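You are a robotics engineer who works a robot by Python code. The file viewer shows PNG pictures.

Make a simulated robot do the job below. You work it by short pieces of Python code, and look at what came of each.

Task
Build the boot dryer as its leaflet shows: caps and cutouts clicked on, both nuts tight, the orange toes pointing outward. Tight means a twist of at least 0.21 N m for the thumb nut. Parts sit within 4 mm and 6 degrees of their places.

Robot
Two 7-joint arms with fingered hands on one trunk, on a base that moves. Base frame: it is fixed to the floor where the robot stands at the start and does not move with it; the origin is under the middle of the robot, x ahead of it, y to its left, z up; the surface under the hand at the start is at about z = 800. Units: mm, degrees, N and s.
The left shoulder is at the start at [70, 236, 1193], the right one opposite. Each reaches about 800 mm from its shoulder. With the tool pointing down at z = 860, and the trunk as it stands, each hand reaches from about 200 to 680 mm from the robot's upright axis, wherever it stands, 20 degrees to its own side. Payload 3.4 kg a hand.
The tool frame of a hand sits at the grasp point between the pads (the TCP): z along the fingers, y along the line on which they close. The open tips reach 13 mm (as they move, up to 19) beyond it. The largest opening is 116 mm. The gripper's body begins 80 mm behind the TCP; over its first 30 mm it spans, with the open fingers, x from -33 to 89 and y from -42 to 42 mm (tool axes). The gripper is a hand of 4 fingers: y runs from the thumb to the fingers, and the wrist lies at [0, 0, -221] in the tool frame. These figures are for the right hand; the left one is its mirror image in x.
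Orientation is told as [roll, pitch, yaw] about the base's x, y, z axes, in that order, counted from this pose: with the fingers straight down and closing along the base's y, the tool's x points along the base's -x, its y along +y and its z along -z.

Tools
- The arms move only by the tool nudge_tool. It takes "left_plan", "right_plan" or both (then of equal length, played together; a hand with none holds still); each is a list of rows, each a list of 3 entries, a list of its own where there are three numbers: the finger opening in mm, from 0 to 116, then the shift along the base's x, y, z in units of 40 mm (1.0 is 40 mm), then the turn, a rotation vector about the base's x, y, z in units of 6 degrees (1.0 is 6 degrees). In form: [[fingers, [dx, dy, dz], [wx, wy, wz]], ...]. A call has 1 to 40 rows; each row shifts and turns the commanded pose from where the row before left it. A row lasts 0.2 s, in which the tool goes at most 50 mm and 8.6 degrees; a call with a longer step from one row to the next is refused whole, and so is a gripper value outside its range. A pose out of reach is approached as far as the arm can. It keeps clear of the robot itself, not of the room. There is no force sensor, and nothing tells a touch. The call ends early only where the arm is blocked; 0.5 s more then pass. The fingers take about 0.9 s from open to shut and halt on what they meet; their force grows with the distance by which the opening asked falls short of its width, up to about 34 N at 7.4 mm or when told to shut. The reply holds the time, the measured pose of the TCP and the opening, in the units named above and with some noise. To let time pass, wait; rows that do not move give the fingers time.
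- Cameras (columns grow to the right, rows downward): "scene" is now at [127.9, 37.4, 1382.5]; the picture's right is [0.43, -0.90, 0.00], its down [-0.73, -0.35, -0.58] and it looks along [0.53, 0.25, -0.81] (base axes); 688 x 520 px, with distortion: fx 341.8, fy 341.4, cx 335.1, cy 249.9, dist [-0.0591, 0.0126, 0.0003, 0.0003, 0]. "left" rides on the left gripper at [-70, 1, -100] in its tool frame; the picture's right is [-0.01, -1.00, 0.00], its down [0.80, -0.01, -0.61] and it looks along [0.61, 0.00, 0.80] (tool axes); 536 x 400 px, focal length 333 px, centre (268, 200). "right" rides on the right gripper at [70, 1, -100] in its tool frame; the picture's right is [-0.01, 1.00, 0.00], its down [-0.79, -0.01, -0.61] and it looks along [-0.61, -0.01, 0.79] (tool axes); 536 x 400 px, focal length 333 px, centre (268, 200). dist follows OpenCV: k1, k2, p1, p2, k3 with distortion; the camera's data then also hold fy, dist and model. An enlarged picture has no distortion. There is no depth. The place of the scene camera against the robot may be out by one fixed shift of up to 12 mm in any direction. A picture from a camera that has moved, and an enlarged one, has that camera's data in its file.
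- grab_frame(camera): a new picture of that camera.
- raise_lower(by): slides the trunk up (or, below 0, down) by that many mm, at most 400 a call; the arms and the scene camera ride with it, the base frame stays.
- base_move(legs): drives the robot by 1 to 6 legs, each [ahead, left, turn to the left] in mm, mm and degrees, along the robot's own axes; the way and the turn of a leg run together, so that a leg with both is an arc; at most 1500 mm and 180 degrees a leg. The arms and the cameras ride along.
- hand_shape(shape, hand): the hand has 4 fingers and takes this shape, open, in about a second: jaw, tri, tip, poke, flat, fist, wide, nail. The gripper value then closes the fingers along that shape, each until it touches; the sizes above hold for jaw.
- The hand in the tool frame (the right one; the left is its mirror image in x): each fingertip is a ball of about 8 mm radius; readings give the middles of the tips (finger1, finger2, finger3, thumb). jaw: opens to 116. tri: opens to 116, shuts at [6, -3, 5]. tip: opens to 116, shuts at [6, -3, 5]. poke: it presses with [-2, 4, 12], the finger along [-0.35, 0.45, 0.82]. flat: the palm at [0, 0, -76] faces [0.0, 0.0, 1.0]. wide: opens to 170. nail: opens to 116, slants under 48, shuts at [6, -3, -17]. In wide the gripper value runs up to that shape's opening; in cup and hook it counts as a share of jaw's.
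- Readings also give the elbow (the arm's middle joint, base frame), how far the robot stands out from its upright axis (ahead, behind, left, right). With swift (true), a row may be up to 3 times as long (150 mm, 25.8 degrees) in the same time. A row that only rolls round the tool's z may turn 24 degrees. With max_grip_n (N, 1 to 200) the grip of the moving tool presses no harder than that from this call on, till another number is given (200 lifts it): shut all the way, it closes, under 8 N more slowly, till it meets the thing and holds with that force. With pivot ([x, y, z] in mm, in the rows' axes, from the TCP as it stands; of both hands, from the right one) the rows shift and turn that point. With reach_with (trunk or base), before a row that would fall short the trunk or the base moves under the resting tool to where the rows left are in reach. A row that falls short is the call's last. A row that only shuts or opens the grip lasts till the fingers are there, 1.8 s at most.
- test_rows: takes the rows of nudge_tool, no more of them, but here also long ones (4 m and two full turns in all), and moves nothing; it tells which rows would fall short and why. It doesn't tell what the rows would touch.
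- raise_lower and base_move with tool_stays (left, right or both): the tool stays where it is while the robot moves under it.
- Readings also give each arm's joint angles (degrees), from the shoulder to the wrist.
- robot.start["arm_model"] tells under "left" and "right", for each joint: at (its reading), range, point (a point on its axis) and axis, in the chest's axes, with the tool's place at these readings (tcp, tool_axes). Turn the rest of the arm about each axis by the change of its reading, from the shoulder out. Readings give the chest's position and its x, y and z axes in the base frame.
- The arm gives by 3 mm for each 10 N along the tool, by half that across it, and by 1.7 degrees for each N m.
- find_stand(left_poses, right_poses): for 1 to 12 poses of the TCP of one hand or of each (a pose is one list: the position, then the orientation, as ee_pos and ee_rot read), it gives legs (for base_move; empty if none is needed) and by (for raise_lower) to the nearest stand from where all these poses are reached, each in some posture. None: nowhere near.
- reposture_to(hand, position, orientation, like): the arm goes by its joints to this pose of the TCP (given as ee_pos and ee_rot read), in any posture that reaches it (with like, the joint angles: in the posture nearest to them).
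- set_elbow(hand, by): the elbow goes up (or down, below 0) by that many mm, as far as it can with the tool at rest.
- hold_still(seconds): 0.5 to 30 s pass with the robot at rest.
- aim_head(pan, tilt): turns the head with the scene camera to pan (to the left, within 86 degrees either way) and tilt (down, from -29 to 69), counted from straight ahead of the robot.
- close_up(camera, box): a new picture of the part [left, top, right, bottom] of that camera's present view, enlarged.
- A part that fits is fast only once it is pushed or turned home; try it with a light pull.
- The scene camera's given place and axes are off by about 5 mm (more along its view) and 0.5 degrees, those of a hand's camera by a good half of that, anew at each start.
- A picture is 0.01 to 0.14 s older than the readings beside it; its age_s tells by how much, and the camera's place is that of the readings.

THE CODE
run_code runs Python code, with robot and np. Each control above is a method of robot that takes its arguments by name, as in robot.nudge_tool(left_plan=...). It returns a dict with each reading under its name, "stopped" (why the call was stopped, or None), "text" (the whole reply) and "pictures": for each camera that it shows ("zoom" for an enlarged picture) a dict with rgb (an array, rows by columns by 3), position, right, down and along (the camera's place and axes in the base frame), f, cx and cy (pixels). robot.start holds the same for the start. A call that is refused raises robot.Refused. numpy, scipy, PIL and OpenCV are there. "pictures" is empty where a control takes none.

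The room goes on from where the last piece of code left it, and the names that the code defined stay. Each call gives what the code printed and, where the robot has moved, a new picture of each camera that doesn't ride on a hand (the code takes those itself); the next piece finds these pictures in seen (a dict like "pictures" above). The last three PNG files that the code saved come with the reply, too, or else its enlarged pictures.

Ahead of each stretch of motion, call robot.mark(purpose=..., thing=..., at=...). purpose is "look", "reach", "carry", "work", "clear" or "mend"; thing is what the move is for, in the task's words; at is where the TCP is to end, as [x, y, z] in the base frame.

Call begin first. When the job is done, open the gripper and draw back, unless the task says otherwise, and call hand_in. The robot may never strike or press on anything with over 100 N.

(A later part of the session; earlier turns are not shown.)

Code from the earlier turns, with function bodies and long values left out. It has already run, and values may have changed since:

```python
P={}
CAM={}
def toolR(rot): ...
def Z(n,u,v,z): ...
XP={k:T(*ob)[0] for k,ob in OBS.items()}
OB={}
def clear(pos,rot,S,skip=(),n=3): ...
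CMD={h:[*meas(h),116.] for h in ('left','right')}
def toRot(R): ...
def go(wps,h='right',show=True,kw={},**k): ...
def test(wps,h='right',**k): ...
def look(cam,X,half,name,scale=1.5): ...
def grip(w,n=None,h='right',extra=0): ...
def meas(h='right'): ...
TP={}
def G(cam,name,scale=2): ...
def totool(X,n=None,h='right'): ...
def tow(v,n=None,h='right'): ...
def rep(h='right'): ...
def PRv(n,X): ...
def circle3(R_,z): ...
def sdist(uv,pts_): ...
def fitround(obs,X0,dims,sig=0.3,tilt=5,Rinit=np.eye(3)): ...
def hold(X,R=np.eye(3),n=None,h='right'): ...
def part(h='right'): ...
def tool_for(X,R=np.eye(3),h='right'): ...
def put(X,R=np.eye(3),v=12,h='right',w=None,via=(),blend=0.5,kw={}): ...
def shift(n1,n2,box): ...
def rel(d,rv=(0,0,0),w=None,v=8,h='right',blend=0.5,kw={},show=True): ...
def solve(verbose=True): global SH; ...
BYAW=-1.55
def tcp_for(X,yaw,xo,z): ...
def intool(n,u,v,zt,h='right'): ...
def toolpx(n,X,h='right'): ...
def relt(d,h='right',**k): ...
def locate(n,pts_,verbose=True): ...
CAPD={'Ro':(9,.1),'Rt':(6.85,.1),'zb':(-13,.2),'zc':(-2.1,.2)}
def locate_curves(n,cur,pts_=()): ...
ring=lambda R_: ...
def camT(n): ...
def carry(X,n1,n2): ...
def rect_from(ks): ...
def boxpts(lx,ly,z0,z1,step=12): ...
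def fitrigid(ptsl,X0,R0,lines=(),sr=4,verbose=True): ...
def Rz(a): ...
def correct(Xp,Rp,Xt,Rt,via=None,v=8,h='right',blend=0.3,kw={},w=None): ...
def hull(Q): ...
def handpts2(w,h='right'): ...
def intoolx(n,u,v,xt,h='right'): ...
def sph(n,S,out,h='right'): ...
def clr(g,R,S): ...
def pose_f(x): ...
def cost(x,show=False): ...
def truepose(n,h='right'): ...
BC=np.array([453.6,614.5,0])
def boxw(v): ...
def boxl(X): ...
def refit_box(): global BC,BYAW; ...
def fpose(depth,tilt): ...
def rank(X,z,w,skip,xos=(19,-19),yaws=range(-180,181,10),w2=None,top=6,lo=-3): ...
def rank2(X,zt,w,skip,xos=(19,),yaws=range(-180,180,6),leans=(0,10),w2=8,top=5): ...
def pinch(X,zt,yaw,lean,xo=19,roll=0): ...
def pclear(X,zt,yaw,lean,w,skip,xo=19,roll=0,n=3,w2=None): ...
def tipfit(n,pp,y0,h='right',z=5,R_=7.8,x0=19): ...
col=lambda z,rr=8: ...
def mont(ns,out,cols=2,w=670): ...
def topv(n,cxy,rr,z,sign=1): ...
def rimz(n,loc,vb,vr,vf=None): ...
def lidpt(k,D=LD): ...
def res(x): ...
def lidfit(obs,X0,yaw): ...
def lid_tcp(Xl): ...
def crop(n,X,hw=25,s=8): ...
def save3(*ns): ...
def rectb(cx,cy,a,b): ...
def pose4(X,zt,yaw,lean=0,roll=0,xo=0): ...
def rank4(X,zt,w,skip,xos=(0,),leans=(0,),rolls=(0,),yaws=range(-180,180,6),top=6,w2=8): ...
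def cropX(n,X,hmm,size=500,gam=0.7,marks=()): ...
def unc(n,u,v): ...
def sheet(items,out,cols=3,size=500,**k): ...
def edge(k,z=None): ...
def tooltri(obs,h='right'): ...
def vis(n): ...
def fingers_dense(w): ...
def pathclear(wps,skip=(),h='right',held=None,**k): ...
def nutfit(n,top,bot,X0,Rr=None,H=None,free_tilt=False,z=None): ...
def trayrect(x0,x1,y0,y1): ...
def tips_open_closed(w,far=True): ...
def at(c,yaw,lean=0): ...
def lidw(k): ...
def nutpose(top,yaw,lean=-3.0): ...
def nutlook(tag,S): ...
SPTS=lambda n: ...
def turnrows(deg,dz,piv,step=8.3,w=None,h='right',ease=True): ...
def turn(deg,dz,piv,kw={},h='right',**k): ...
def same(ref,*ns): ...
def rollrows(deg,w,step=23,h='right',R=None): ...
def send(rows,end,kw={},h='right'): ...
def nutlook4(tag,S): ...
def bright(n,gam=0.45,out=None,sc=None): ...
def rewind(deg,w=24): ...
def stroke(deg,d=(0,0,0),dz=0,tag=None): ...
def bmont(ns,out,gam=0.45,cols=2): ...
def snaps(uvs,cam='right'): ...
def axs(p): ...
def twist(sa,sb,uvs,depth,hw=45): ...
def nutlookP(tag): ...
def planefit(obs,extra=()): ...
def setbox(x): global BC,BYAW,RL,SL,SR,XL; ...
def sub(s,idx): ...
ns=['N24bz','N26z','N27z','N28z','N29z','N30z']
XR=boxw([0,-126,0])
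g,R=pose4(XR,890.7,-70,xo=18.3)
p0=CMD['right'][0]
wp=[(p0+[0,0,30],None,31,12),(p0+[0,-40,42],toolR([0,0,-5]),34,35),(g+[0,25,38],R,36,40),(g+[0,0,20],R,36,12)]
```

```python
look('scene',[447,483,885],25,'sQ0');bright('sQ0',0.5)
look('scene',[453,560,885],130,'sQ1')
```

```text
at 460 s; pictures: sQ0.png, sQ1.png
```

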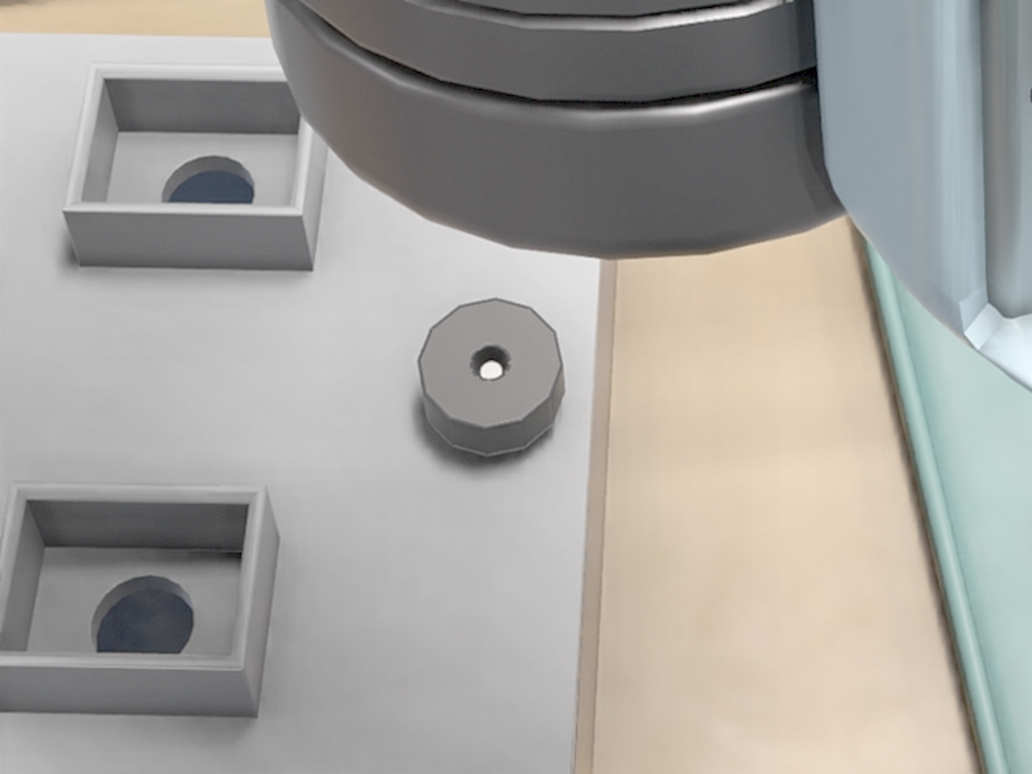

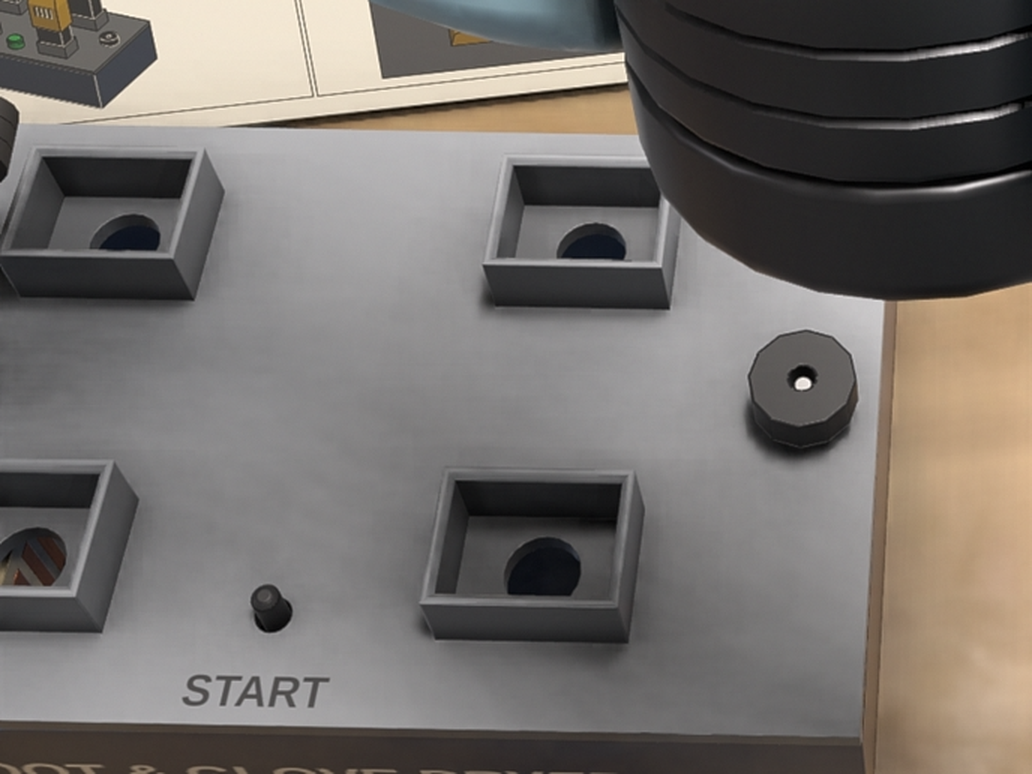

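```python
aR=nutfit('sQ0',[(495,298),(459,306),(431,328),(418,360),(425,393),(449,418),(485,428),(522,421),(551,397),(563,364),(555,331),(530,307)],[],[447,483,891],Rr=14,H=12,z=891)
for k,uv in (('sFR_FL',(420,603)),('sFR_FR',(621,607)),('sBR_FL',(483,264)),('sBR_FR',(662,266)),('sFL_FR',(77,596)),('sBL_FR',(175,257))):
    print(k,Z('sQ1',*uv,896.8)-lidw(k))
```

```text
nut [449.55, 483.99, 891.0, 356.86, 14.0, 14.0, 0.0, 0.0] cost 1.8
sFR_FL [1.8 0.9 0. ]
sFR_FR [1.6 0.3 0. ]
sBR_FL [2.2 0.8 0. ]
sBR_FR [2.5 0.8 0. ]
sFL_FR [2.1 1.3 0. ]
sBL_FR [2.8 0.9 0. ]
at 460 s; pictures: none, as the robot has not moved
```

```python
g,R=pose4([448,484.3],890.7,-75,xo=18.3);print(g)
p0=CMD['right'][0]
wp=[(p0+[0,0,30],None,31,12),(p0+[0,-40,42],toolR([0,0,-5]),34,35),(g+[0,25,38],R,36,40),(g+[0,0,17],R,36,12)]
robot.mark(purpose='reach',thing='right thumb nut',at=[float(x) for x in g])
go(wp,kw={'max_grip_n':200})
pt,Rt=meas('right');look('right',[448,484,891],38,'Q1z');G('right','Q1');bright('Q1z',0.6)
```

```text
[452.7 466.6 895.2]
t 464.7 right [453.8 466.6 907. ] [0.28, 0.25, -75.91] w 36.4 q [64, 49, -78, 120, 70, -91, 80] stopped None ["right joints allow a turn about the tool's z of: [90.0, -250.0]"]
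  err [ 1.1 -0.  -5.2] rows 20
at 465 s; pictures: scene, Q1.png, Q1z.png
```

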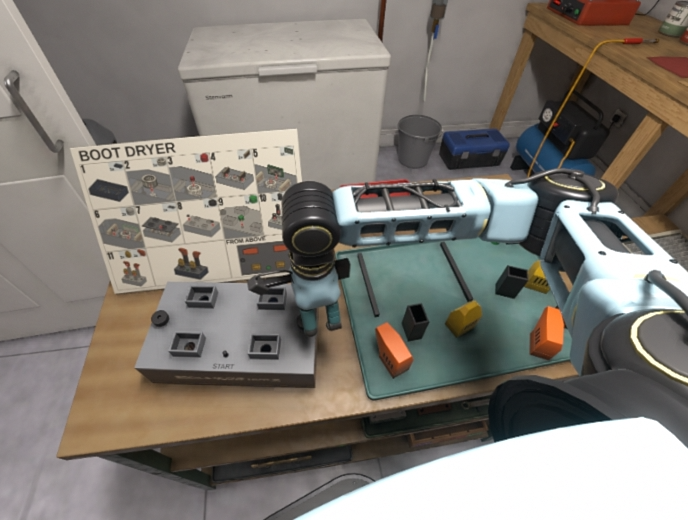

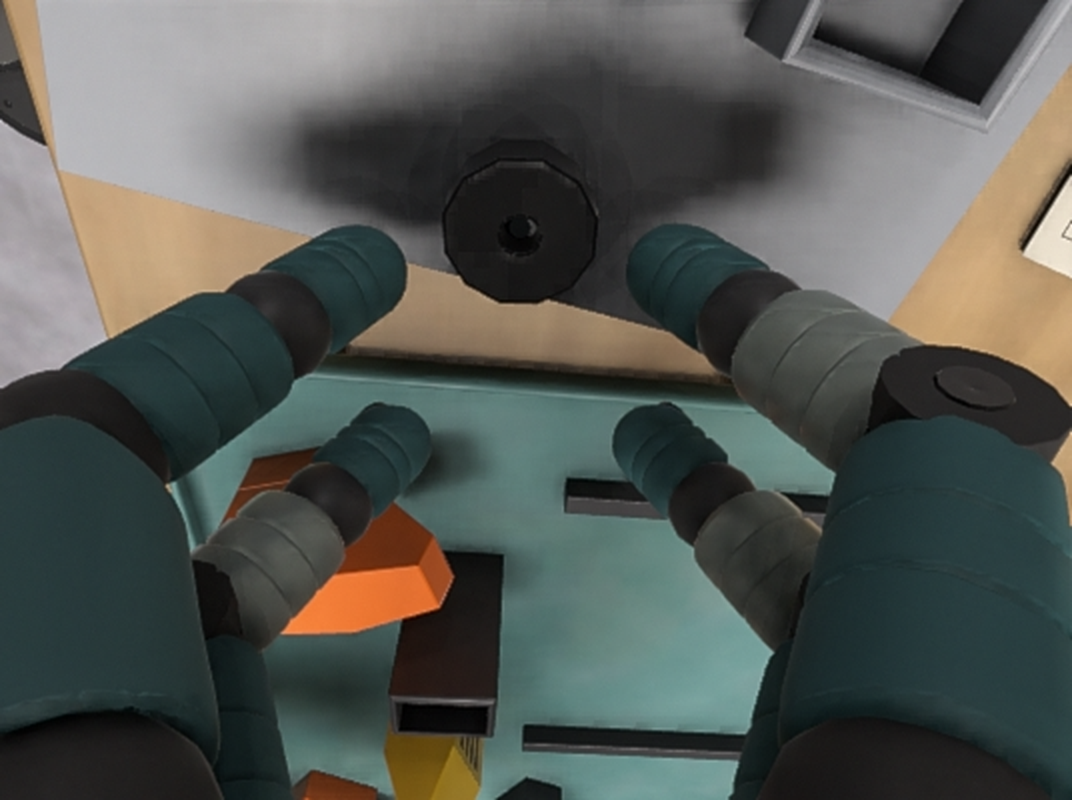

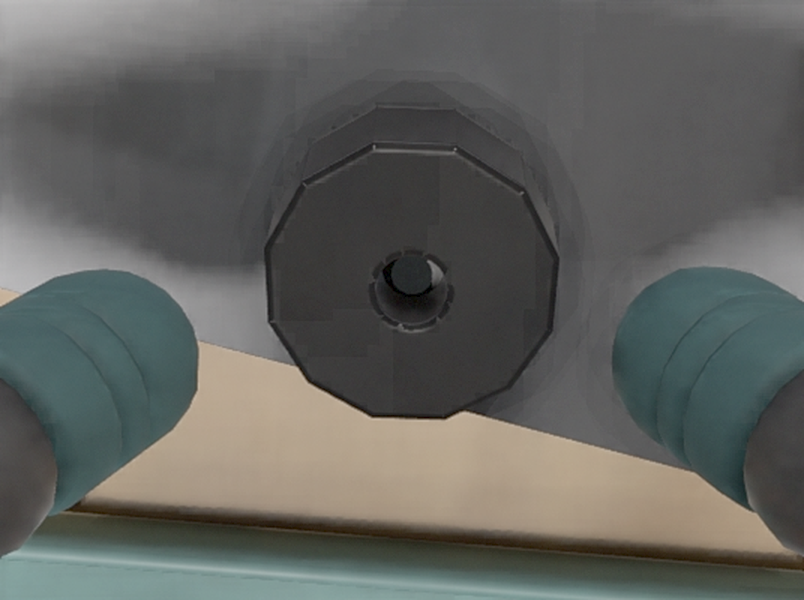

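```python
b0=nutfit('Q1z',[(375,144),(304,181),(266,247),(269,322),(307,384),(373,417),(448,419),(514,389),(554,329),(559,255),(524,189),(456,146)],[],[448,484,891],Rr=14,H=12)
pt,Rt=meas('right');print(Rt.T@(b0[0]-pt))
# the same fit on the best grips seen before
for n,top in (('N2z',[(385,166),(307,194),(259,254),(252,327),(284,391),(345,432),(418,439),(487,419),(535,371),(552,301),(531,230),(467,180)]),):
    c=nutfit(n,top,[],[461,735,891],Rr=14,H=12);p_,R_=TP[n]['right'];print(R_.T@(c[0]-p_))
```

```text
nut [448.71, 485.49, 891.75, 117.03, 14.0, 14.0, -0.0, -0.0] cost 7.6
[19.5 -0.4 15.3]
nut [461.64, 735.64, 892.35, -531.03, 14.0, 14.0, -0.0, -0.0] cost 3.9
[18.2 -0.9 -0.4]
at 465 s; pictures: none, as the robot has not moved
```

```python
p,R,_=CMD['right'];e=p+R@[1.5,0.5,15.4]
go([(p+R@[1.5,0.5,6],None,33,8),(e,None,30,6)],blend=0.4)
nutlookP('Q2')
robot.mark(purpose='work',thing='right thumb nut',at=[float(x) for x in e])
grip(0,200,extra=2)
nutlookP('Q3')
turn(-16,0,[18.0,-0.9,0],step=5)
nutlookP('Q4');G('right','Q4')
bmont(['Q2z','Q3z','Q4z'],'cmp',gam=0.6)
```

```text
t 465.9 right [453.5 467.7 891.7] [0.2, 0.33, -75.86] w 30.4 q [62, 48, -80, 119, 68, -89, 80] stopped None ["right joints allow a turn about the tool's z of: [110.0, -250.0]"]
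  err [ 0.7 -0.5 -5.1] rows 4
t 467.4 right [453.2 467.6 891.7] [0.21, 0.33, -75.85] w 16.1 q [62, 48, -80, 119, 68, -89, 80] stopped None ["right joints allow a turn about the tool's z of: [110.0, -250.0]"]
  tips [[18.9, 20.0, 5.1], [-19.1, 6.3, 4.4], [-19.2, -5.6, 5.1], [18.6, -22.2, 4.5]]
t 468.9 right [447.4 467.7 890. ] [0.43, 0.12, -90.82] w 14.9 q [62, 48, -80, 120, 68, -90, 96] stopped None ["right joints allow a turn about the tool's z of: [80.0, -270.0]"]
  err [-0.4  0.4 -6.8] yaw err 0.18 [[19.0, 18.1, 4.3], [-19.1, 4.5, 3.8], [-18.7, -4.4, 4.5], [15.6, -18.0, 3.5]]
at 469 s; pictures: scene, Q4z.png, Q4.png, cmp.png
```

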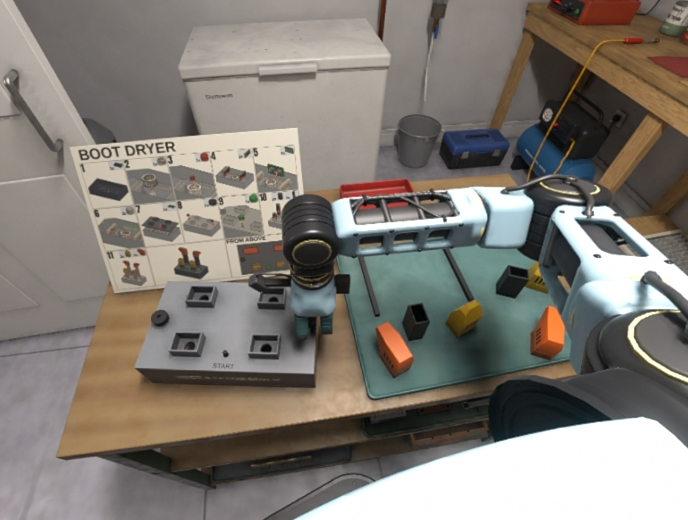

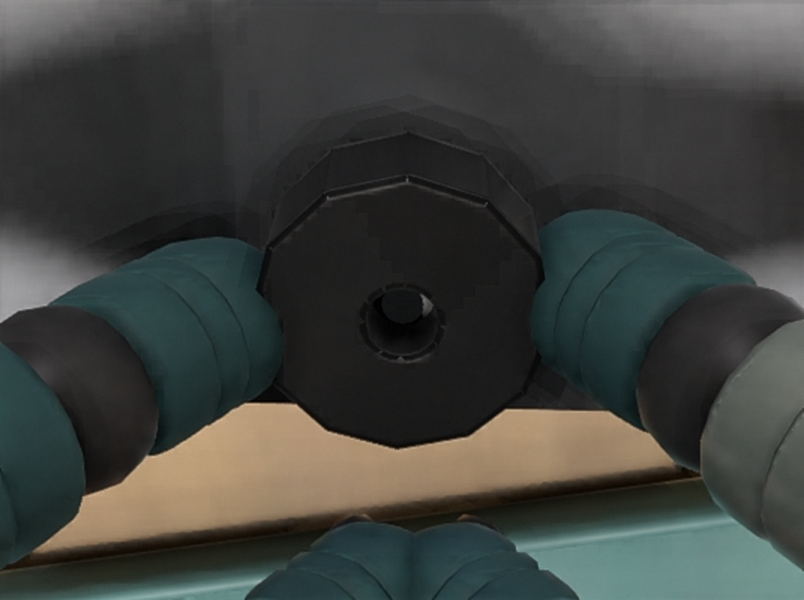

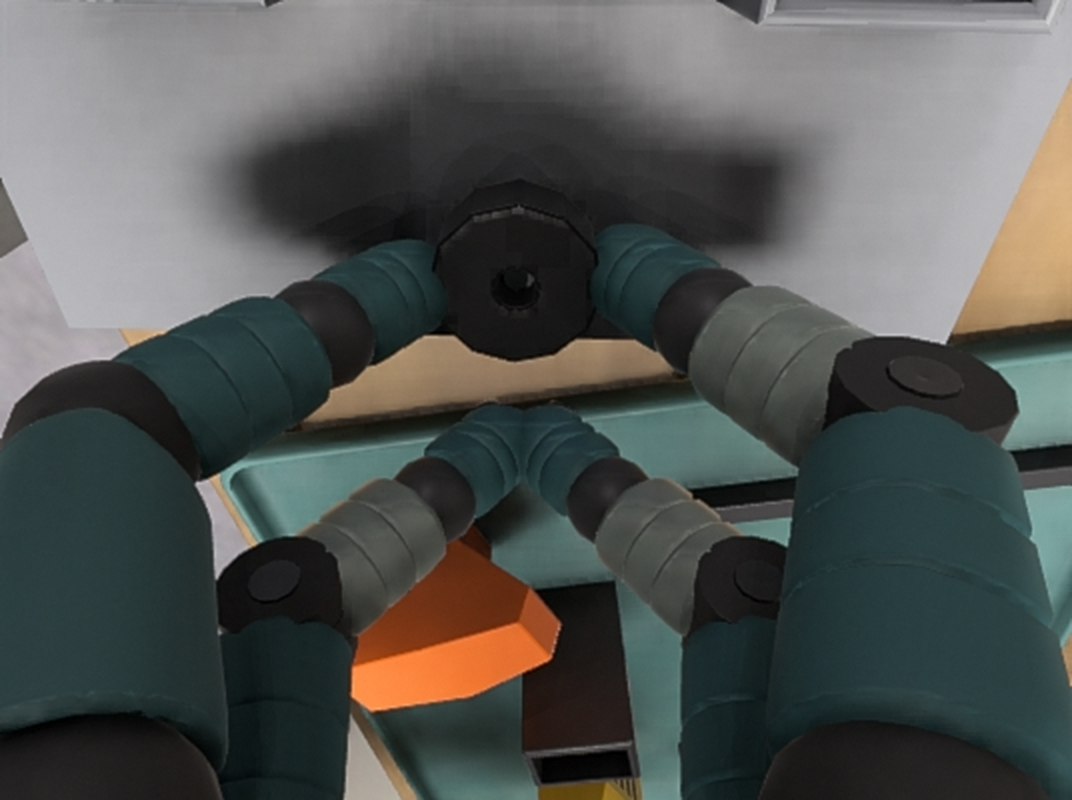

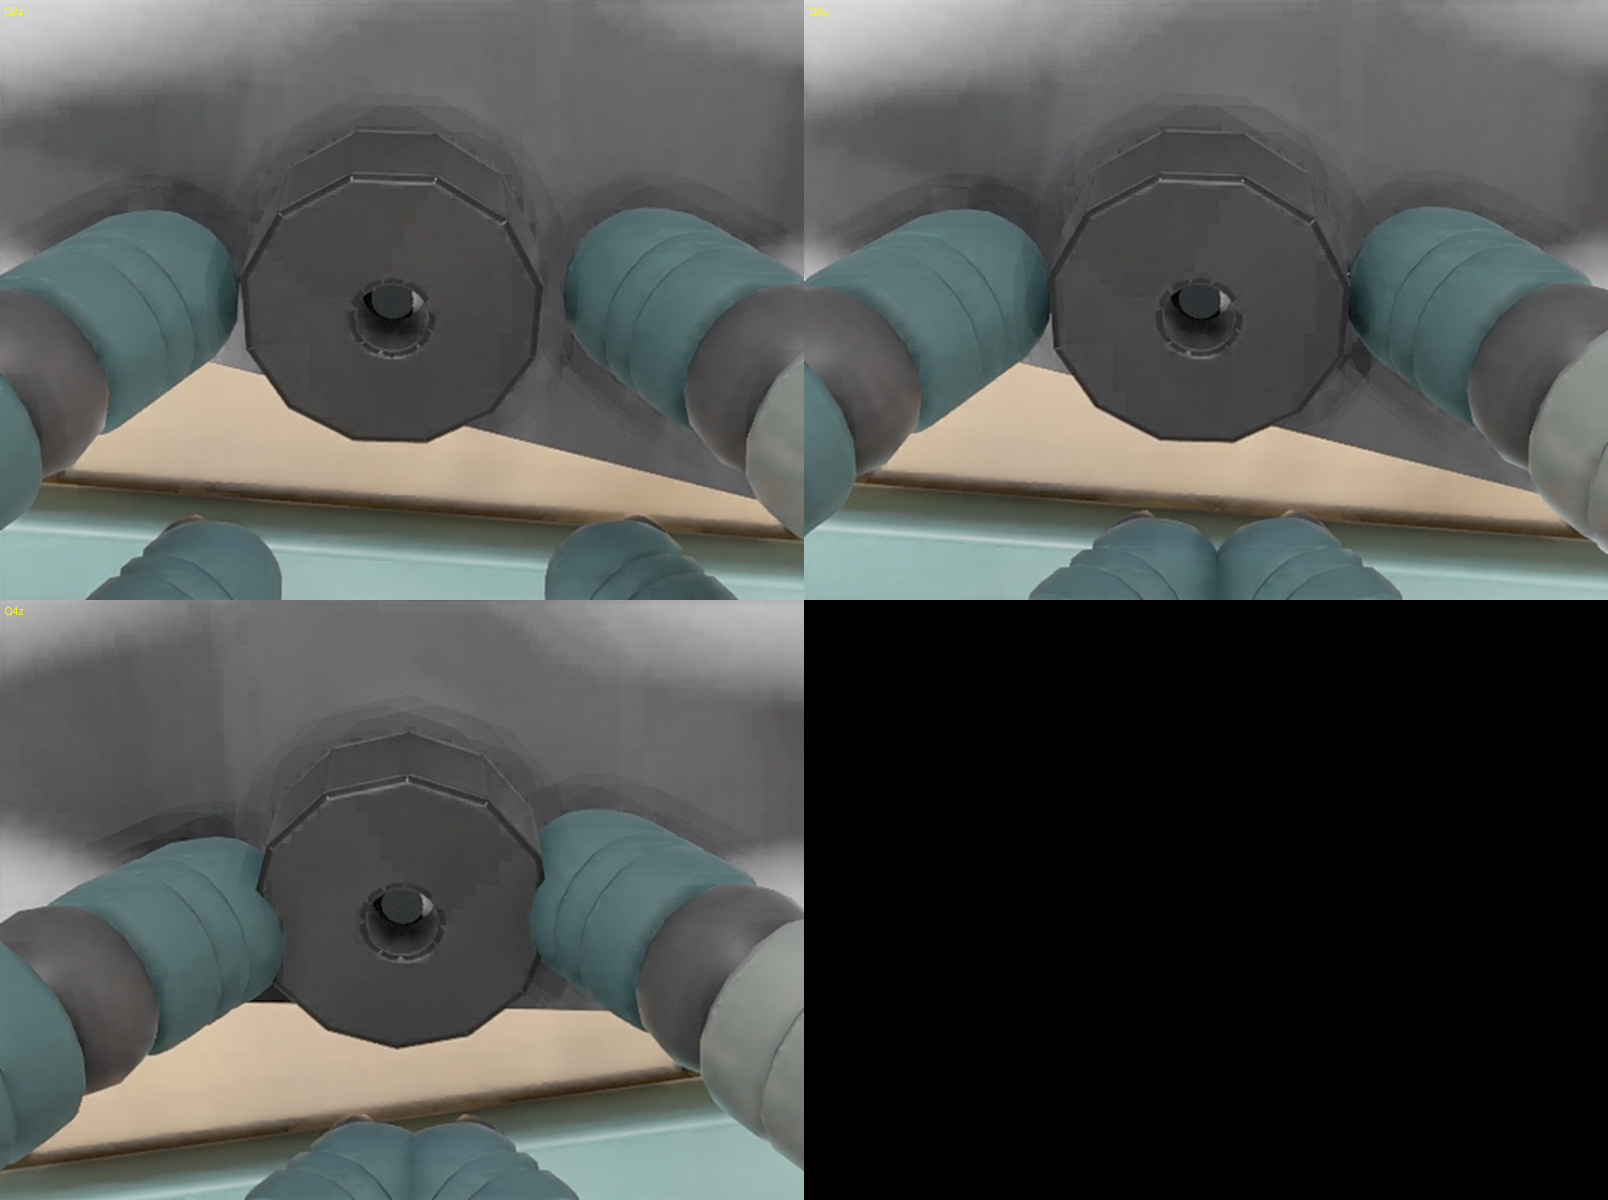

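```python
b1=nutfit('Q4z',[(407,176),(327,195),(267,248),None,(276,386),(329,432),(398,449),(469,435),(524,394),None,(541,254),(487,199)],[],[448,484,891],Rr=14,H=12)
pt,Rt=meas('right');print(Rt.T@(b1[0]-pt))
UV=[(764,24),(1050,30),(266,6),(70,328),(560,625),(524,752),(633,742),(612,583),(372,708),(225,475),(470,695),(948,335)]
DP=[('z',896.8),('z',896.8),('z',896.8),('z',875.2),('z',867),('z',874),('z',874),('z',806),('z',867),('z',814),('z',867),('z',875.2)]
sA=snaps(UV);mA=meas('right')
robot.mark(purpose='clear',thing='right thumb nut',at=[447,467,891])
grip(30,200)
sB=snaps(UV);mB=meas('right')
G('right','Q5');nutlookP('Q5')
twist(sA,sB,UV,DP);print(mB[0]-mA[0],toRot(mA[1]),toRot(mB[1]))
```

```text
nut [446.79, 485.12, 890.81, 86.5, 14.0, 14.0, -0.0, 0.0] cost 5.9
[17.4 -0.9 -0.7]
t 470.1 right [448.6 466.6 892.1] [0.3, 0.17, -91.73] w 29.0 q [62, 48, -79, 120, 68, -90, 97] stopped None ["right joints allow a turn about the tool's z of: [80.0, -270.0]"]
  tips [[19.4, 23.7, 4.5], [-19.6, 23.4, 5.4], [-19.0, -22.9, 4.8], [18.8, -23.6, 5.2]]
   (764, 24) score 0.37 shift -18.5 -25.5 dist 97
   (1050, 30) score 0.51 shift 4.8 -10.5 dist 112
   (266, 6) score 0.36 shift -41.9 0.4 dist 98
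   (70, 328) score 0.98 shift 16.0 -0.2 dist 160
   (560, 625) score 0.98 shift 20.6 -11.1 dist 217
   (524, 752) score 0.97 shift 25.6 -10.2 dist 272
   (633, 742) score 0.98 shift 25.5 -11.9 dist 268
   (612, 583) score 0.96 shift 21.7 -9.6 dist 303
   (372, 708) score 0.99 shift 25.5 -7.2 dist 264
   (225, 475) score 0.76 shift -61.7 -0.8 dist 265
   (470, 695) score 0.99 shift 21.5 -9.1 dist 252
   (948, 335) score 0.75 shift 4.3 -17.9 dist 157
turn of the hand (base axes) [-0.244, -0.09, -0.633] sd [0.094, 0.149, 0.101] shift [-0.21, 0.46, 0.25] rms 12.34
[ 1.2 -1.1  2. ] [  0.4   0.1 -90.8] [  0.3   0.2 -91.7]
at 470 s; pictures: scene, Q5.png, Q5z.png
```

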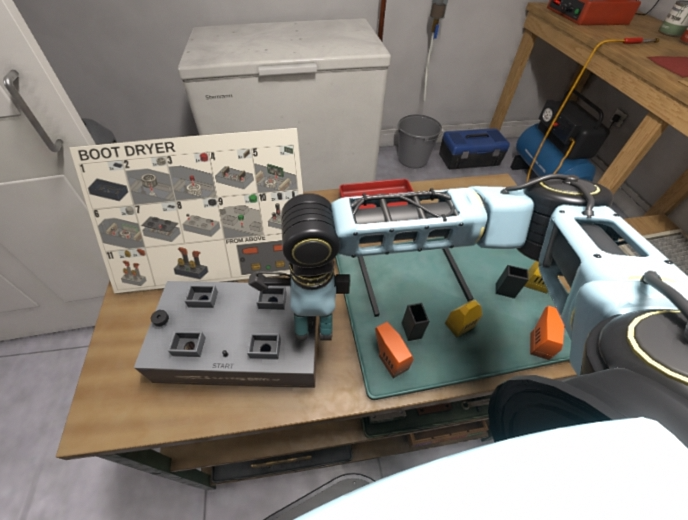

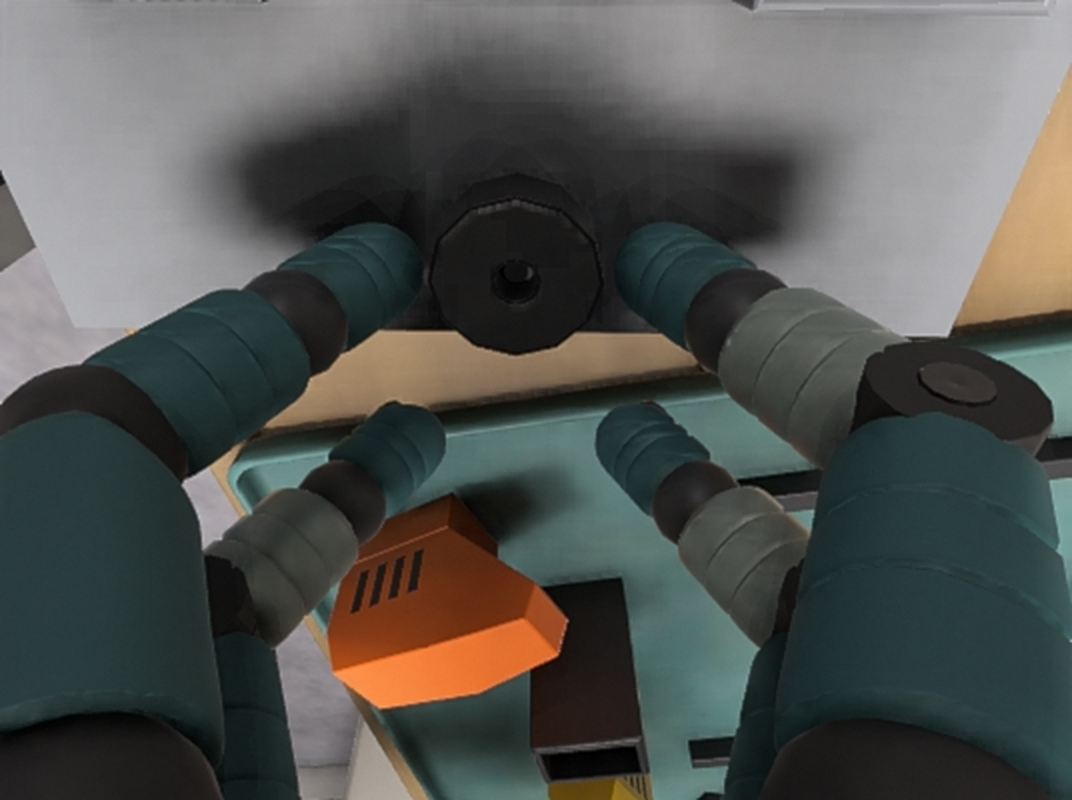

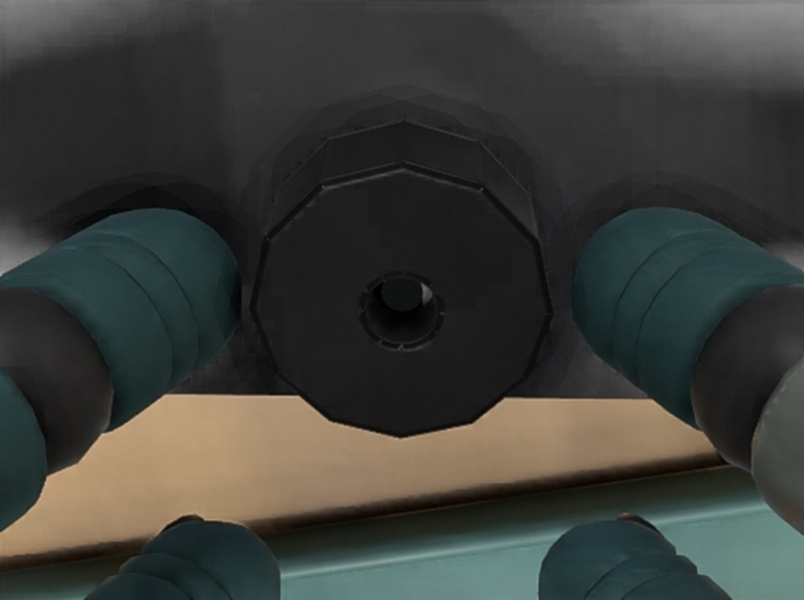

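```python
for k in ['green','t1','t2','sh1','sh2','y1','y1t','y2','y2t','o1','o2','rimB','rimR','rimF','battR','leaflet']:
    print(k,np.round(OB[k][0],0).tolist(),OB[k][1:])
print(CAPD)
bright('sT3',0.8,out='o1')
print([n for n in P if n.startswith('s')])
print({k:np.round(v,1).tolist() for k,v in XP.items()})
```

```text
green [[705.0, 38.0], [704.0, 43.0], [702.0, 47.0], [698.0, 49.0], [693.0, 50.0], [689.0, 49.0], [685.0, 47.0], [682.0, 43.0], [681.0, 38.0], [682.0, 34.0], [685.0, 30.0], [689.0, 27.0], [693.0, 26.0], [698.0, 27.0], [702.0, 30.0], [704.0, 34.0]] (806, np.float64(818.836875457436))
t1 [[457.0, -33.0], [493.0, -51.0], [505.0, -27.0], [469.0, -9.0]] (807, np.float64(954.6963763760333))
t2 [[683.0, -26.0], [710.0, -25.0], [708.0, 15.0], [681.0, 13.0]] (806, 955)
sh1 [[543.0, 88.0], [530.0, 51.0], [556.0, 42.0], [570.0, 79.0]] (807, 874.8)
sh2 [[450.0, 266.0], [489.0, 272.0], [485.0, 299.0], [446.0, 293.0]] (807, np.float64(875.4219971074222))
y1 [[540.0, -25.0], [571.0, -40.0], [591.0, 3.0], [560.0, 17.0]] (807, 860)
y1t [[547.0, -25.0], [567.0, -34.0], [584.0, 2.0], [564.0, 12.0]] (860, 883.5)
y2 [[470.0, 156.0], [500.0, 171.0], [479.0, 213.0], [449.0, 198.0]] (807, 860)
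y2t [[474.0, 162.0], [493.0, 172.0], [475.0, 207.0], [456.0, 198.0]] (860, 883.5)
o1 [[390.0, 300.0], [458.0, 334.0], [443.0, 366.0], [375.0, 332.0]] (807, 868)
o2 [[409.0, 66.0], [395.0, 34.0], [439.0, 16.0], [469.0, 10.0], [478.0, 31.0], [452.0, 48.0]] (807, 867.5)
rimB [[723.0, -42.0], [728.0, -41.0], [664.0, 435.0], [659.0, 434.0]] (800, 814.5)
rimR [[403.0, -80.0], [404.0, -86.0], [733.0, -41.0], [732.0, -34.0]] (800, 817.5)
rimF [[338.0, 390.0], [404.0, -86.0], [410.0, -85.0], [344.0, 391.0]] (800, 817.5)
battR [[527.0, 150.0], [684.0, 165.0], [683.0, 175.0], [526.0, 160.0]] (806, 818.5)
leaflet [[619.0, 474.0], [659.0, 479.0], [611.0, 916.0], [571.0, 911.0]] (800, 1100)
{'Ro': (9, 0.1), 'Rt': (6.85, 0.1), 'zb': (-13, 0.2), 'zc': (-2.1, 0.2)}
['s0', 's_small', 's_box', 's_lid', 's_left', 's_right', 's_rh', 's_lh', 's_under', 's_leftroom', 's1', 's2_box', 's2_boxin', 's2_tray', 's2_tray2', 's2_lh', 's3_rh', 's3_box', 's3_small', 's3_mid', 's4', 's6', 's7', 's8', 's9', 's10', 's11', 's11z', 's12z', 's14z', 's15z', 's16z', 's17z', 's18z', 's19z', 's20z', 's21z', 's23z', 's24z', 's25z', 's27z', 's28z', 's29z', 's29y', 's30z', 's30box', 's31z', 's32z', 's33z', 's34z', 's35z', 's36z', 's37z', 's38z', 's40z', 's41z', 's43z', 's44z', 's45z', 's46z', 's48z', 's49z', 's50z', 's51z', 's53z', 's54z', 's55z', 's_cut', 'sL1', 'sL1l', 'sL4', 'sL5', 'sL5a', 'sL5b', 'sL6', 'sL6a', 'sL6b', 'sL6c', 'sL7', 'sL8', 'sH', 'sN1', 'sB1', 'sT1', 'sT2', 'sN2', 'sN12', 'sN13', 'sN14', 'sN15', 'sB2', 'sB3', 'sB4', 'sT3', 'sM3', 'sM7', 'sQ0', 'sQ1']
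{'lidFR': [529.3, 88.1, 823.0], 'holeR': [610.5, 118.8, 823.3], 'holeS': [535.4, 235.4, 823.9], 'sFR_FL': [536.0, 194.0, 846.0], 'sFR_FR': [542.9, 148.0, 845.4], 'sFR_BR': [576.6, 153.1, 845.1], 'sFR_BL': [570.0, 199.1, 845.2], 'sBR_FL': [627.9, 207.2, 844.9], 'sBR_FR': [634.5, 161.0, 845.0], 'sBR_BR': [667.5, 165.8, 845.3], 'sBR_BL': [660.0, 211.4, 845.3], 'h2BL': [498.3, 128.9, 856.2], 'h2BR': [504.4, 116.8, 856.2], 'fBL': [510.3, 71.4, 855.6], 'fBR': [522.9, -17.0, 856.3], 't1a': [505.0, -41.9, 953.9], 't1b': [492.9, -66.4, 953.6], 't1c': [457.1, -48.4, 955.4], 't1d': [469.1, -24.2, 954.6], 't1d0': [469.4, -23.8, 806.4], 't1c0': [457.1, -48.5, 807.0], 't2BL': [710.1, -1.0, 953.3], 't2BR': [715.1, -40.9, 951.3], 't2FR': [683.1, -40.8, 955.9], 't2FL': [682.2, -2.1, 954.9], 'tabBR': [954.9, -97.0, 801.6], 'cut1': [694.0, 63.8, 818.4], 'green': [694.4, 23.1, 817.9], 'red': [641.2, 72.3, 817.3], 'fan': [631.1, 19.3, 832.6], 'nut1': [655.5, -41.9, 821.2], 'sh1BL': [569.8, 63.7, 874.1], 'sh1BR': [556.2, 26.7, 874.3], 'pinCR': [408.9, 573.8, 852.6], 'pinS': [397.2, 616.1, 886.9], 'studR': [451.8, 488.9, 888.0], 'slotR_FL': [399.5, 544.5, 833.2], 'slotR_FR': [399.0, 523.3, 832.8], 'boxFR': [366.8, 472.1, 870.8], 'h1FL': [389.8, 260.5, 856.1], 'h1BL': [403.7, 262.9, 856.2], 'h1FR': [406.9, 162.3, 856.9], 'sh2FL': [445.5, 277.8, 875.1], 'sh2FR': [449.7, 251.1, 875.5], 'studL': [458.5, 740.8, 888.1], 'shaft': [454.7, 614.3, 857.2], 'pinCL': [410.9, 657.9, 852.9], 'slotL_FL': [403.7, 708.5, 833.1], 'slotL_FR': [403.2, 687.1, 833.0], 'slotL_BR': [509.9, 684.7, 833.3], 'slotL_BL': [510.5, 705.9, 833.1], 'slotR_BR': [505.9, 520.8, 833.0], 'slotR_BL': [506.2, 541.8, 833.2], 'slotF_FL': [503.5, 661.9, 833.3], 'slotF_FR': [501.2, 564.6, 832.9], 'slotF_BR': [518.1, 564.3, 833.3], 'slotF_BL':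 [520.7, 661.7, 833.1], 'boxFL': [374.0, 761.3, 871.1], 'boxBL': [544.2, 757.8, 870.0], 'boxBR': [536.9, 467.7, 870.6], 'floorBL': [538.7, 753.3, 812.6], 'collar': [454.4, 614.7, 819.2], 'postCR': [408.8, 573.8, 844.7], 'postS': [396.4, 615.9, 861.7], 'postR': [451.7, 488.7, 870.9], 'postL': [458.1, 740.5, 871.1], 'holeL': [575.7, 368.4, 823.8], 'lidFL': [489.2, 375.6, 822.4], 'lidBL': [656.4, 399.2, 823.3], 'lidBR': [696.1, 112.0, 824.0], 'sFL_FL': [517.6, 320.2, 846.3], 'sFL_FR': [525.4, 274.4, 844.3], 'sFL_BR': [559.6, 279.3, 844.2], 'sFL_BL': [553.7, 325.4, 843.0], 'sBL_FL': [612.3, 334.7, 843.9], 'sBL_FR': [616.6, 287.5, 845.3], 'sBL_BR': [651.4, 293.1, 843.0], 'sBL_BL': [644.6, 338.9, 843.2], 'cut2': [599.3, 74.1, 818.5], 'h1BR': [420.5, 164.6, 856.9], 'h2FL': [408.9, 83.0, 857.5], 'h2FR': [415.9, 70.5, 856.2], 'sh2BL': [485.1, 283.9, 874.2], 'sh2BR': [489.0, 256.9, 875.1], 'sh2FL0': [445.3, 278.4, 808.2], 'sh2FR0': [449.2, 251.1, 808.2], 'sh1FL': [543.5, 73.0, 874.3], 'sh1FR': [530.5, 35.9, 874.5], 'y2FL0': [449.3, 183.0, 806.8], 'y2FR0': [470.6, 141.0, 805.9], 'y2topFL': [466.1, 176.9, 882.7], 'y2topFR': [475.1, 158.3, 883.2], 'o1FL0': [375.5, 316.3, 808.0], 'o1FR0': [391.5, 285.5, 806.4], 'o1toeL': [446.4, 344.2, 867.3], 'o1toeR': [456.4, 323.9, 868.2], 'o1heelL': [380.8, 314.5, 865.5], 'o1heelR': [392.9, 291.3, 864.3], 'hub6': [454.4, 611.7, 916.3], 'hub10': [453.5, 614.0, 847.3], 'redon': [455.4, 614.5, 860.3], 'hA': [406.2, 705.5, 899.8], 'hB': [405.4, 691.4, 900.1], 'hC': [405.9, 705.3, 851.6], 'hD': [405.4, 691.4, 851.0], 'h2A': [404.4, 539.5, 902.9], 'h2B': [404.4, 525.5, 902.5], 'h2C': [404.3, 539.4, 852.7], 'h2D': [404.1, 525.4, 852.8], 'fFL': [499.8, 70.1, 856.0], 'fFL0': [500.3, 70.1, 807.2], 'sh1FL0': [543.5, 73.0, 806.7], 'q1': [507.6, 566.5, 902.2],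 'q2': [497.7, 566.7, 900.5], 'sh1BL0': [569.9, 63.8, 805.8], 't2FL0': [679.7, -0.5, 808.9], 't2BL0': [706.5, 1.5, 810.0]}
at 470 s; pictures: o1.png
```

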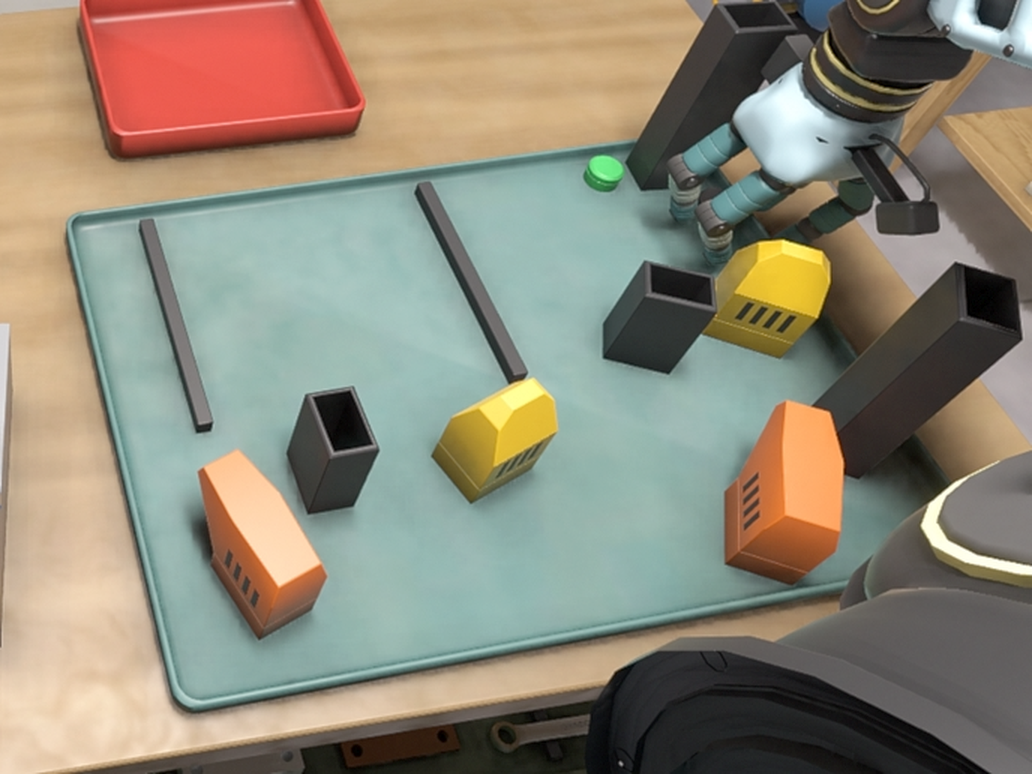

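```python
Xg=np.array([693.3,38.2])
for xo in (-19.9,17.8):
    print('xo',xo)
    rank4(Xg,814.8,29,skip=('green',),xos=(xo,),leans=(-25,-15,-8,0,8,15,25),rolls=(-15,-8,0,8,15),yaws=range(-180,180,6),top=8,w2=20)
print([n for n in P if CAM[n]=='right'][-75:])
```

```text
xo -19.9
   (-3.8, -19.9, -78, 0, -15, [(-3.8, 'floor+2'), (-3.3, 'rimB'), (-0.6, 't2')])
   (-3.8, -19.9, -84, 0, -15, [(-3.8, 'floor+2'), (-3.5, 'rimB'), (2.4, 't2')])
   (-3.8, -19.9, -90, 0, -15, [(-3.8, 'floor+2'), (-3.5, 'rimB'), (5.3, 't2')])
   (-3.8, -19.9, -96, 0, -15, [(-3.8, 'floor+2'), (-3.2, 'rimB'), (7.9, 't2')])
   (-3.8, -19.9, -102, 0, -15, [(-3.8, 'floor+2'), (-3.0, 'rimB'), (9.3, 't2')])
   (-3.8, -19.9, -108, 0, -15, [(-3.8, 'floor+2'), (-2.7, 'rimB'), (8.4, 't2')])
   (-3.8, -19.9, -114, 8, -15, [(-3.8, 't2'), (-3.6, 'floor+2'), (-2.3, 'rimB')])
   (-3.8, -19.9, -114, 0, -15, [(-3.8, 'floor+2'), (-2.4, 'rimB'), (6.0, 't2')])
xo 17.8
   (-3.4, 17.8, 54, 0, 8, [(-3.4, 'rimB'), (-1.8, 't2'), (-1.1, 'floor+2')])
   (-3.8, 17.8, 90, 0, 15, [(-3.8, 'floor+2'), (-3.5, 'rimB'), (-1.0, 't2')])
   (-3.8, 17.8, 84, 0, 15, [(-3.8, 'floor+2'), (-3.2, 'rimB'), (4.5, 't2')])
   (-3.8, 17.8, 78, 0, 15, [(-3.8, 'floor+2'), (-2.7, 'rimB'), (7.3, 't2')])
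   (-3.8, 17.8, 72, 0, 15, [(-3.8, 'floor+2'), (-2.4, 'rimB'), (6.3, 't2')])
   (-3.8, 17.8, 66, 0, 15, [(-3.8, 'floor+2'), (-2.3, 'rimB'), (3.9, 't2')])
   (-3.8, 17.8, 60, 0, 15, [(-3.8, 'floor+2'), (-1.9, 'rimB'), (1.5, 't2')])
   (-3.8, 17.8, 54, 0, 15, [(-3.8, 'floor+2'), (-2.0, 'rimB'), (-1.2, 't2')])
['N15b', 'N16z', 'N16', 'N17z', 'N18z', 'N18', 'N19z', 'N19', 'N19a', 'N20az', 'N20bz', 'N21z', 'N21', 'N22az', 'N22bz', 'N23z', 'N23', 'N24az', 'N24bz', 'N25', 'N26z', 'N26', 'N27z', 'N27', 'N28z', 'N29z', 'N29', 'N30z', 'N30', 'M1', 'M1z', 'M2z', 'M2', 'M3z', 'M4z', 'M5z', 'M6z', 'M7', 'M7z', 'M8', 'M8z', 'M9', 'M9z', 'M10z', 'M10', 'M11az', 'M11bz', 'M12z', 'M12', 'M13az', 'M13bz', 'M14z', 'M14', 'M15az', 'M15bz', 'M16az', 'M16bz', 'M17z', 'M18z', 'M18', 'M19z', 'M20z', 'M20', 'M21z', 'M21', 'N0', 'N0z', 'Q1z', 'Q1', 'Q2z', 'Q3z', 'Q4z', 'Q4', 'Q5', 'Q5z']
at 470 s; pictures: none, as the robot has not moved
```

```python
p0=CMD['right'][0]
for yaw,roll in ((-102,-12),(-108,-12),(-114,-12),(-108,-10)):
    g,R=pose4(Xg,819.5,yaw,0,roll,-19.9);print(yaw,roll,g,clear(g,toRot(R),fingers_dense(32),skip=('green',),n=4))
g,R=pose4(Xg,819.5,-108,0,-12,-19.9);print(R[:,2],R[:,1])
hov=g+[-6,8,48]
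wp=[(p0+[0,0,30],None,32,14),(p0+[40,-50,45],None,32,40),(hov+[-25,50,25],R,32,45),(hov,R,32,20)]
print(pathclear(wp,skip=('studR',)));test(wp)
```

```text
-102 -12 [696.5  57.9 823.9] [(1.5, 'rimB'), (5.4, 't2'), (58.9, 'y1'), (62.5, 'rimR')]
-108 -12 [698.6  57.4 823.9] [(1.5, 'rimB'), (6.9, 't2'), (60.1, 'rimR'), (63.8, 'y1')]
-114 -12 [700.5  56.8 823.9] [(1.5, 'rimB'), (5.9, 't2'), (57.9, 'rimR'), (65.4, 'battR')]
-108 -10 [698.7  57.4 823.9] [(0.7, 'rimB'), (4.8, 't2'), (59.9, 'rimR'), (64.4, 'y1')]
[ 0.2 -0.1 -1. ] [ 0.9 -0.3  0.2]
[(9.4, 'boxlid', 0), (14.2, 't2', 17), (26.6, 'sBR', 0), (28.3, 'sFR', 0)]
18 every row is in reach
right fingertips at the last pose, as now bent (base frame): [[722.0, 75.0, 868.0], [709.0, 39.0, 867.0], [666.0, 54.0, 858.0], [679.0, 89.0, 858.0]]
at 470 s; pictures: scene
```

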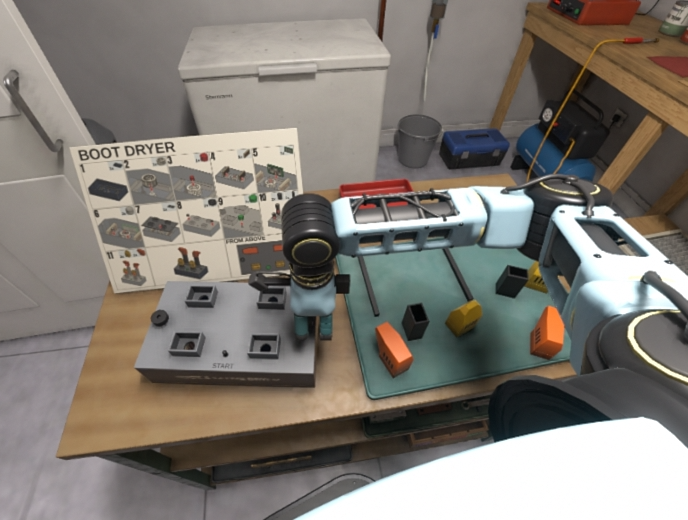

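```python
hov=g+[-6,22,42]
wp=[(p0+[0,0,30],None,32,14),(p0+[40,-50,45],None,32,40),(hov+[-25,50,25],R,32,45),(hov,R,32,20)]
robot.mark(purpose='reach',thing='green cap',at=[float(x) for x in g])
go(wp,kw={'max_grip_n':200})
G('right','g1');look('right',[695,35,815],45,'g1z');look('scene',[695,38,815],60,'sg1')
```

```text
t 475.0 right [693.3  78.6 863.4] [12.05, 0.75, -108.75] w 30.1 q [54, 82, -74, 76, 83, -59, 40] stopped None ["right joints allow a turn about the tool's z of: [130.0, -210.0]"]
  err [ 0.7 -0.8 -2.5] rows 18
at 475 s; pictures: scene, g1.png, g1z.png, sg1.png
```

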